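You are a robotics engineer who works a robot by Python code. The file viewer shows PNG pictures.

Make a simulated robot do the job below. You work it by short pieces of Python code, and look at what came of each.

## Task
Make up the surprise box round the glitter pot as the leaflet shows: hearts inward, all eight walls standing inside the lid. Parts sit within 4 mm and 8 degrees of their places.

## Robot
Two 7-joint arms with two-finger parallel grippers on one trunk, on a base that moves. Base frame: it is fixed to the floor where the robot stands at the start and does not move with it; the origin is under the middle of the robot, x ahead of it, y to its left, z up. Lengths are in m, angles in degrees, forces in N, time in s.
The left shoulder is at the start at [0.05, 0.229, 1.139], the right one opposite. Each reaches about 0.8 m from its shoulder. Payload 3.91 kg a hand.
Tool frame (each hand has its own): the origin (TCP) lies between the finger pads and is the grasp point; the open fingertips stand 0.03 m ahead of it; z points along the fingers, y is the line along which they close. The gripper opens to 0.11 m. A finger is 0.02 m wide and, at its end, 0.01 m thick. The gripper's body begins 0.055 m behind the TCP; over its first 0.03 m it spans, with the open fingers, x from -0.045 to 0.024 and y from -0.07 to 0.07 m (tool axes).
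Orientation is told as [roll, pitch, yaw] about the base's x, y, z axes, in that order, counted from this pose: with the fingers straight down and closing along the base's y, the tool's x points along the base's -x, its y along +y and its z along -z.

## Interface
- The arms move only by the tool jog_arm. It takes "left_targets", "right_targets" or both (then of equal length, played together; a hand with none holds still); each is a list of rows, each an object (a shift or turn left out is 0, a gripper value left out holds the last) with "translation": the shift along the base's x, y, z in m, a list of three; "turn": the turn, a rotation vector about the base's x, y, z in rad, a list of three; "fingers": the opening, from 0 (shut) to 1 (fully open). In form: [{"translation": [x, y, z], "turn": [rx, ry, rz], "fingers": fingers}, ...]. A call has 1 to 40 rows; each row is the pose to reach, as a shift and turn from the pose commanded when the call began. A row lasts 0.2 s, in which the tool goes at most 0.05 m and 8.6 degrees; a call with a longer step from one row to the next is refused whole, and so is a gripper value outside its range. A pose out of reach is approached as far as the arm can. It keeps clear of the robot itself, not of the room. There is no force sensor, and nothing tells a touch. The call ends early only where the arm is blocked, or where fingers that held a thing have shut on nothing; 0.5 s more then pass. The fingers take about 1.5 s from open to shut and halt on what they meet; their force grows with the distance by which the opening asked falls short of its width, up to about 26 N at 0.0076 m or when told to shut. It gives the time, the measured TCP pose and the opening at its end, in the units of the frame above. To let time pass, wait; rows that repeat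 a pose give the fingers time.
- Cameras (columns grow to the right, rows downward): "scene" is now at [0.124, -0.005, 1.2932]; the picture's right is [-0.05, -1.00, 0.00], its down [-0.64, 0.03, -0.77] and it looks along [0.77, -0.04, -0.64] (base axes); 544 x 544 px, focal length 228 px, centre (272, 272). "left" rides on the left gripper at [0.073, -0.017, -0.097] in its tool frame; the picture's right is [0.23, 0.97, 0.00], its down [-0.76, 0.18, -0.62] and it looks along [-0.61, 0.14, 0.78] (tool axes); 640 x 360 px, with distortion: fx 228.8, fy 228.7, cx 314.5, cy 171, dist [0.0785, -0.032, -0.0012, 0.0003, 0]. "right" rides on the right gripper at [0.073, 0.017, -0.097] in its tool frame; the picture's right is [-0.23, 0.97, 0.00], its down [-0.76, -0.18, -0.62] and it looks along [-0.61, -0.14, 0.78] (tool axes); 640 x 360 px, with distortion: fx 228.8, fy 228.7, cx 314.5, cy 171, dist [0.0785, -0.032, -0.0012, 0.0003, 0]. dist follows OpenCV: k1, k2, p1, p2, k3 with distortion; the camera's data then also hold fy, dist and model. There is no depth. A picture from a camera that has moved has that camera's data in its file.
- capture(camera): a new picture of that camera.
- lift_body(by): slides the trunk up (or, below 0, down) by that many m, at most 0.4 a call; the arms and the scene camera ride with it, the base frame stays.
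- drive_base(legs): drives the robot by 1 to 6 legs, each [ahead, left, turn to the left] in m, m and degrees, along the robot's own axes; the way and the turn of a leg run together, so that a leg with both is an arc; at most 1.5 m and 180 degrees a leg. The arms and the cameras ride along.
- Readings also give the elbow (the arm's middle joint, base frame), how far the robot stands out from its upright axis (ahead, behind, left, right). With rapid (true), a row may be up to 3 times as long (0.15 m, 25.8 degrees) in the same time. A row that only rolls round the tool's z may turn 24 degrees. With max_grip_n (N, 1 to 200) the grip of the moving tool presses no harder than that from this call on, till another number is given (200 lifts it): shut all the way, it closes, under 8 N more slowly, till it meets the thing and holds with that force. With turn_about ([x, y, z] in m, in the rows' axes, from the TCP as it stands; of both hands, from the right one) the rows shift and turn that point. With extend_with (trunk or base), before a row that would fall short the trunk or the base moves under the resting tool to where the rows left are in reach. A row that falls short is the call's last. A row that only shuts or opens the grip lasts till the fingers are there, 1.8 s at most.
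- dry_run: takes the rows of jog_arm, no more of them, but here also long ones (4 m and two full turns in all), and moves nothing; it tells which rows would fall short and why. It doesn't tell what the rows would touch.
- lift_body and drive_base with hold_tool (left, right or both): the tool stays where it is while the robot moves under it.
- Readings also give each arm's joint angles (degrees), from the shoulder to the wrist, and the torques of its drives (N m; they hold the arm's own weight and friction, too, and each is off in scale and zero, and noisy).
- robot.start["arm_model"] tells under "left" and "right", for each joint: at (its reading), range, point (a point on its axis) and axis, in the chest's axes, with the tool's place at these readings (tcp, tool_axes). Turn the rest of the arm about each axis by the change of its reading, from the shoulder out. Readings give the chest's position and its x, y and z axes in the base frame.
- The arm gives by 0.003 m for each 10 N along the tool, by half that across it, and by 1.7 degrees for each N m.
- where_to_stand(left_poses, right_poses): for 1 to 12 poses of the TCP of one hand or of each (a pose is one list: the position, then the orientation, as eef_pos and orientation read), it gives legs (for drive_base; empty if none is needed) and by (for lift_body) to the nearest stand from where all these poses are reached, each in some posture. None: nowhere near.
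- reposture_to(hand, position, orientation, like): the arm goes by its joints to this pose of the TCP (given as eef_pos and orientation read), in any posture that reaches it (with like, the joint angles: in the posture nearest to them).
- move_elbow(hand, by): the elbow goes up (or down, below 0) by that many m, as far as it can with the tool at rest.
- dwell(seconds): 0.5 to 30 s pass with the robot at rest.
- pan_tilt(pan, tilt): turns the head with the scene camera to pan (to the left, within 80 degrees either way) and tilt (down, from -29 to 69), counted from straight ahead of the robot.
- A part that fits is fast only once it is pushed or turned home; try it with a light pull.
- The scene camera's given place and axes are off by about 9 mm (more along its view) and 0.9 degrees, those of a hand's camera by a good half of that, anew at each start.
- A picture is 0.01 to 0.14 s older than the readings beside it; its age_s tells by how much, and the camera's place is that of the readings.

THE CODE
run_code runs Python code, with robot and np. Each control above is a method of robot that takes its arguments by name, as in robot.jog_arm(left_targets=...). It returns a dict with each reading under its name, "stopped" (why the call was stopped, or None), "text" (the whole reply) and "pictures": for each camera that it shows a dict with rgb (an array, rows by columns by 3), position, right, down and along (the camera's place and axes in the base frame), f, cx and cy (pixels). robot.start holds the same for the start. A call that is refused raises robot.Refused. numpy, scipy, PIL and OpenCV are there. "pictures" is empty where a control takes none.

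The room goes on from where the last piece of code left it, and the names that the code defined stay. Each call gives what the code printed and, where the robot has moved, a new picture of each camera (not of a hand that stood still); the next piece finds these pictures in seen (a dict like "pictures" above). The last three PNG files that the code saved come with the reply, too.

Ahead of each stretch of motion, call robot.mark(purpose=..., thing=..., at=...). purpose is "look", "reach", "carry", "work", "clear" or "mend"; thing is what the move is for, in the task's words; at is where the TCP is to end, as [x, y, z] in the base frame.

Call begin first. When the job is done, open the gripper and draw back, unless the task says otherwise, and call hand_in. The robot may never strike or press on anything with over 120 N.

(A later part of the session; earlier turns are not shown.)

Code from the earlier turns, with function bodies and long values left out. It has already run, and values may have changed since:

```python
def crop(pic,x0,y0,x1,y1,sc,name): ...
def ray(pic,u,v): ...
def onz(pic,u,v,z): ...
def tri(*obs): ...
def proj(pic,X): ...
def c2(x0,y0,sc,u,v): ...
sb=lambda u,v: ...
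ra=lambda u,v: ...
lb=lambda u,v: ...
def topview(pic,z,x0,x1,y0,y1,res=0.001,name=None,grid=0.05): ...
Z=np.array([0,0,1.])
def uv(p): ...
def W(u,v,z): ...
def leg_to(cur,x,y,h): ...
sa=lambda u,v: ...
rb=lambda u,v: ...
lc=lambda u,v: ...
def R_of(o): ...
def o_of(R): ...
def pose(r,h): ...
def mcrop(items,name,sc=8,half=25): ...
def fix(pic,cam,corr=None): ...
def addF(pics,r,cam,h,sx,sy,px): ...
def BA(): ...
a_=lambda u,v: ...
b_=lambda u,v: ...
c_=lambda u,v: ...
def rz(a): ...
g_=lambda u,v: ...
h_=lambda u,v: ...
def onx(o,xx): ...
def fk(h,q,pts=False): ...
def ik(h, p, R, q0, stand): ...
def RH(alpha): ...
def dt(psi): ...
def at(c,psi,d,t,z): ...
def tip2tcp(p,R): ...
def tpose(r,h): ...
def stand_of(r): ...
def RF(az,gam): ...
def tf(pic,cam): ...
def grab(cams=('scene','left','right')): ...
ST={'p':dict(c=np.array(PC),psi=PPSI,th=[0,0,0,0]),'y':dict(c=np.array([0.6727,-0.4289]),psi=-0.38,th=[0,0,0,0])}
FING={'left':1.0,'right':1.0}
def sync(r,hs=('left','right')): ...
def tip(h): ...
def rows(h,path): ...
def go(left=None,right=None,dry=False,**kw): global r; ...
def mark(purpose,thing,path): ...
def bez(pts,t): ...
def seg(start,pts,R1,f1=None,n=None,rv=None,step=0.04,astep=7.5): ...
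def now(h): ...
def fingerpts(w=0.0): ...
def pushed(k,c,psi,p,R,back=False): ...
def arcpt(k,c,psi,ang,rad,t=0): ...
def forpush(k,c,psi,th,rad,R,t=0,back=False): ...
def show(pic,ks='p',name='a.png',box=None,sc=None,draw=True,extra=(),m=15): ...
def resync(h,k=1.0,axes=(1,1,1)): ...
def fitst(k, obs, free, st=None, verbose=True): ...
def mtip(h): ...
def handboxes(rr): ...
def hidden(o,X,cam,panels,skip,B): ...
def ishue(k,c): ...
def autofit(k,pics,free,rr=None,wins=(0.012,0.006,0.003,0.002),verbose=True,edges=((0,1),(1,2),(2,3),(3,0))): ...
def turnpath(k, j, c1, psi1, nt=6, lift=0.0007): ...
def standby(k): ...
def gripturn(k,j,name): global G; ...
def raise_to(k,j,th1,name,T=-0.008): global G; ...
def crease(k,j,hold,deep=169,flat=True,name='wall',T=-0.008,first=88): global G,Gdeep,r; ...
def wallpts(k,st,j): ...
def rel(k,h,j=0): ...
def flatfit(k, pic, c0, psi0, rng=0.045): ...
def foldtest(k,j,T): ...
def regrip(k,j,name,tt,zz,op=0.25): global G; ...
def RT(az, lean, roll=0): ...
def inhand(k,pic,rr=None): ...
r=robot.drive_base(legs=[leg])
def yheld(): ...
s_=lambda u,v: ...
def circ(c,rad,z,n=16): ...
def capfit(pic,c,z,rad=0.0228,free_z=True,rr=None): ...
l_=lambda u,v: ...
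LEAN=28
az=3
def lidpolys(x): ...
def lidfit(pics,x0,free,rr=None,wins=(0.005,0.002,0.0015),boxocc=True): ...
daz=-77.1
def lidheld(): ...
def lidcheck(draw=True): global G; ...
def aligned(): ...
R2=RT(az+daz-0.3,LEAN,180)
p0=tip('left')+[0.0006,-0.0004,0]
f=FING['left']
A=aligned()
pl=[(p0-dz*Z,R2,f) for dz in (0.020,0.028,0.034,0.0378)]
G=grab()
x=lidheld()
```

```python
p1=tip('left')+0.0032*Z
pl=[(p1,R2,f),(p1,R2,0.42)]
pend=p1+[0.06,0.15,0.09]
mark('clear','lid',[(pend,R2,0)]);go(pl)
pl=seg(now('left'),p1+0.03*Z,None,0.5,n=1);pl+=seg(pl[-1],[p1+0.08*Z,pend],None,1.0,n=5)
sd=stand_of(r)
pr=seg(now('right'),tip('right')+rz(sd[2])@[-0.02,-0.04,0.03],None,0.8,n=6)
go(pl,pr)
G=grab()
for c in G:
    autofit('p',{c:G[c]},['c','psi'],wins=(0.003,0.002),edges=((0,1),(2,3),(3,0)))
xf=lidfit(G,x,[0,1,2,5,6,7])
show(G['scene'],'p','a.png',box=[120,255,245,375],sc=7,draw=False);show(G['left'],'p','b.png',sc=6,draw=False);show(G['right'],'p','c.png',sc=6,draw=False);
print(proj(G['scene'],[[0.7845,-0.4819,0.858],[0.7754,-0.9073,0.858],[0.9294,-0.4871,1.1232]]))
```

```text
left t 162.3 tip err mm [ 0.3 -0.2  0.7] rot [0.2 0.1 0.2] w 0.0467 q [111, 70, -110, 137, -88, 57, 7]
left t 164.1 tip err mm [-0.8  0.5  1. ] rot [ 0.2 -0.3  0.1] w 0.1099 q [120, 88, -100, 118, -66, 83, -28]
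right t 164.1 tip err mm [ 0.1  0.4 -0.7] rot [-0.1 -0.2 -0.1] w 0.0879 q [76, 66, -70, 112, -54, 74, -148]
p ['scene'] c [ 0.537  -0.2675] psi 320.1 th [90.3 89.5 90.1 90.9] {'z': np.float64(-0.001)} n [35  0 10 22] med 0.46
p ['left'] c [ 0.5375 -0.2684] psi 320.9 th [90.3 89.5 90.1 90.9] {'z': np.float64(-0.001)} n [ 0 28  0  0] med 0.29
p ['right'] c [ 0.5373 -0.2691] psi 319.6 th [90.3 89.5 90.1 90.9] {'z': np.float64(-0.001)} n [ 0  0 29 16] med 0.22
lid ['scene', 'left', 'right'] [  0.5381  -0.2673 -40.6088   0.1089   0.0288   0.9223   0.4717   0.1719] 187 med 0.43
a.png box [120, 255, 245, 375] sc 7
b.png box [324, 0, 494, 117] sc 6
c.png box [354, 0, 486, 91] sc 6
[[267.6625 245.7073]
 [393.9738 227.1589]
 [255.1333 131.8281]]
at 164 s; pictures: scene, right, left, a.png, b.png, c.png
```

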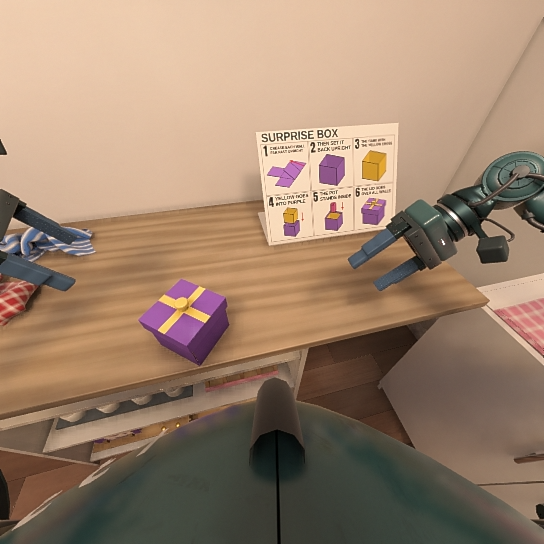

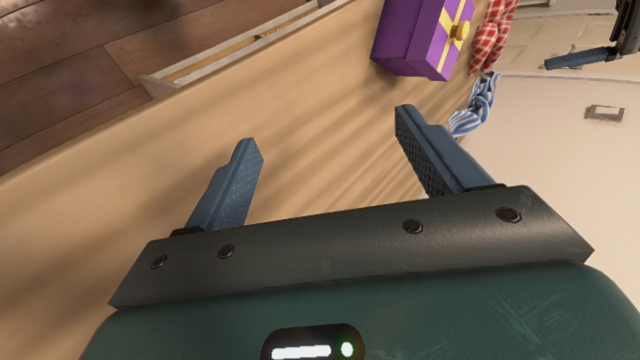

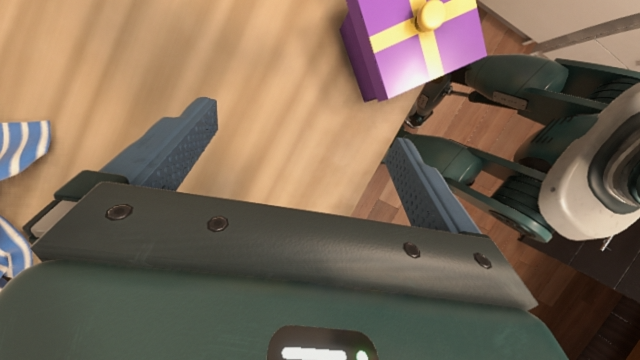

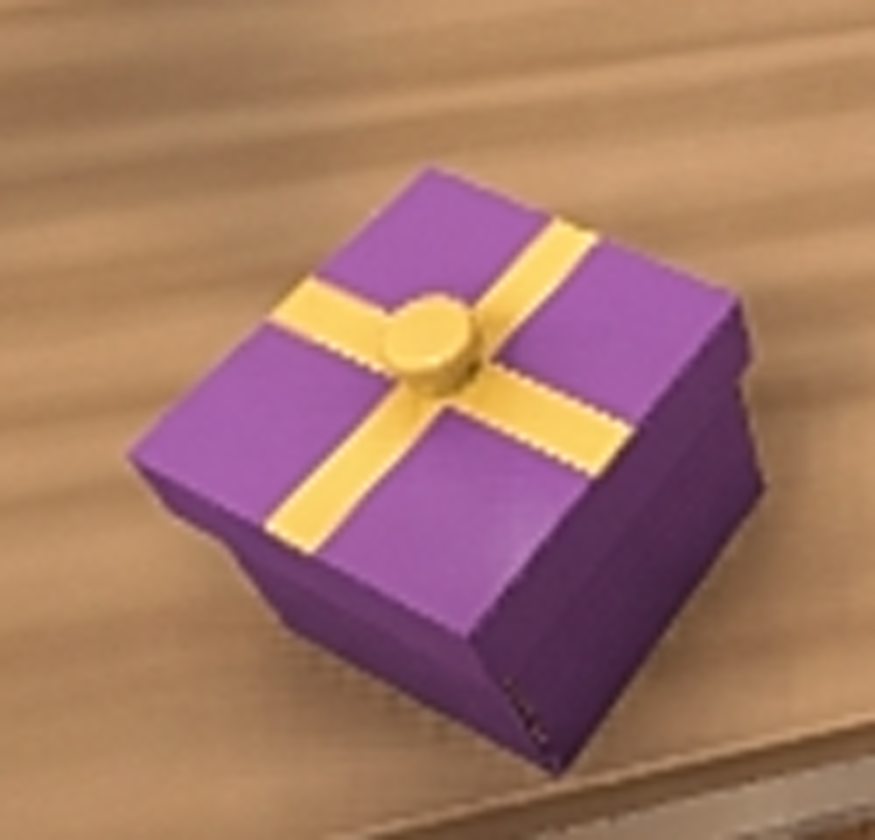

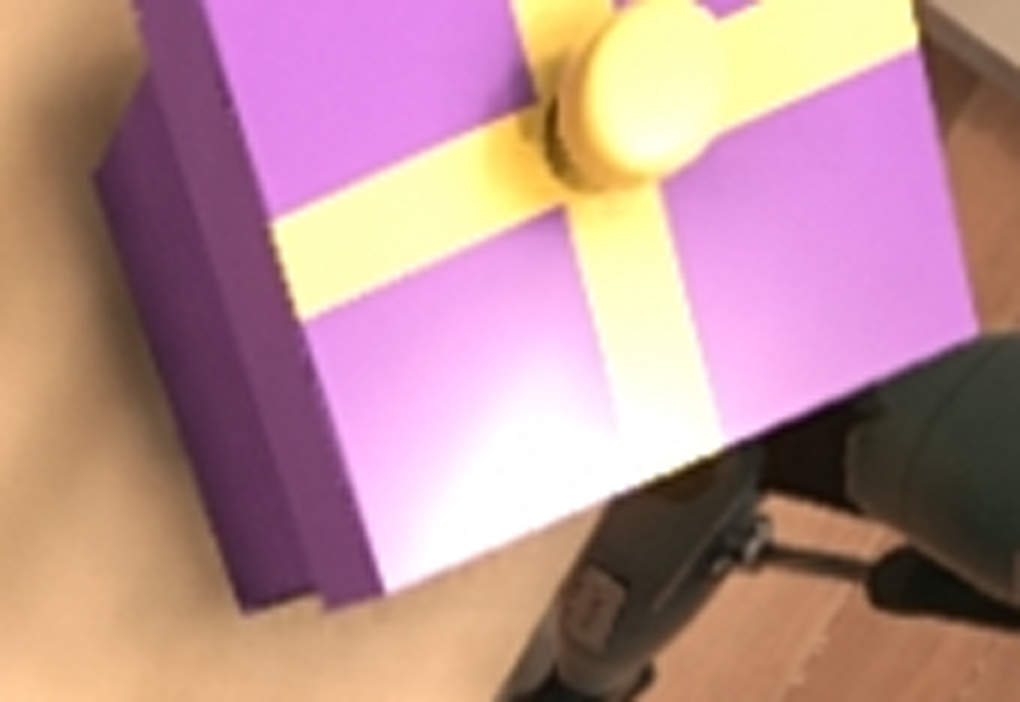

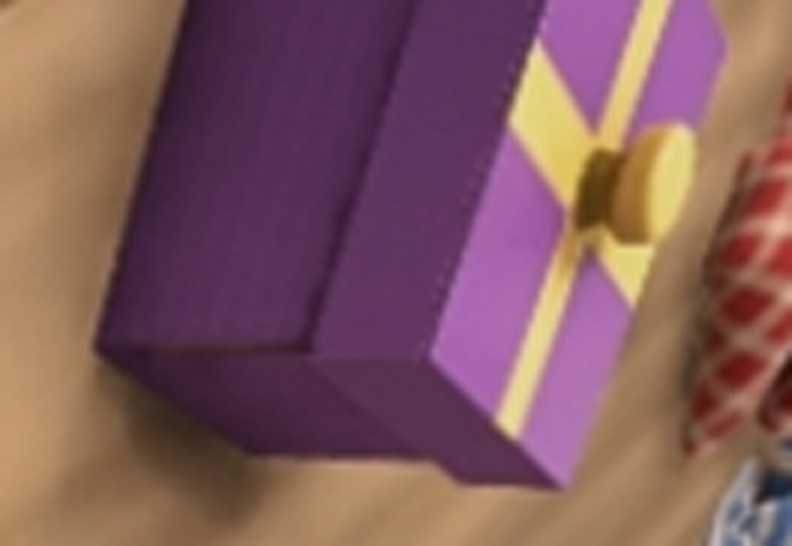

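Request:
hand_in()

```text
Handed in.
```

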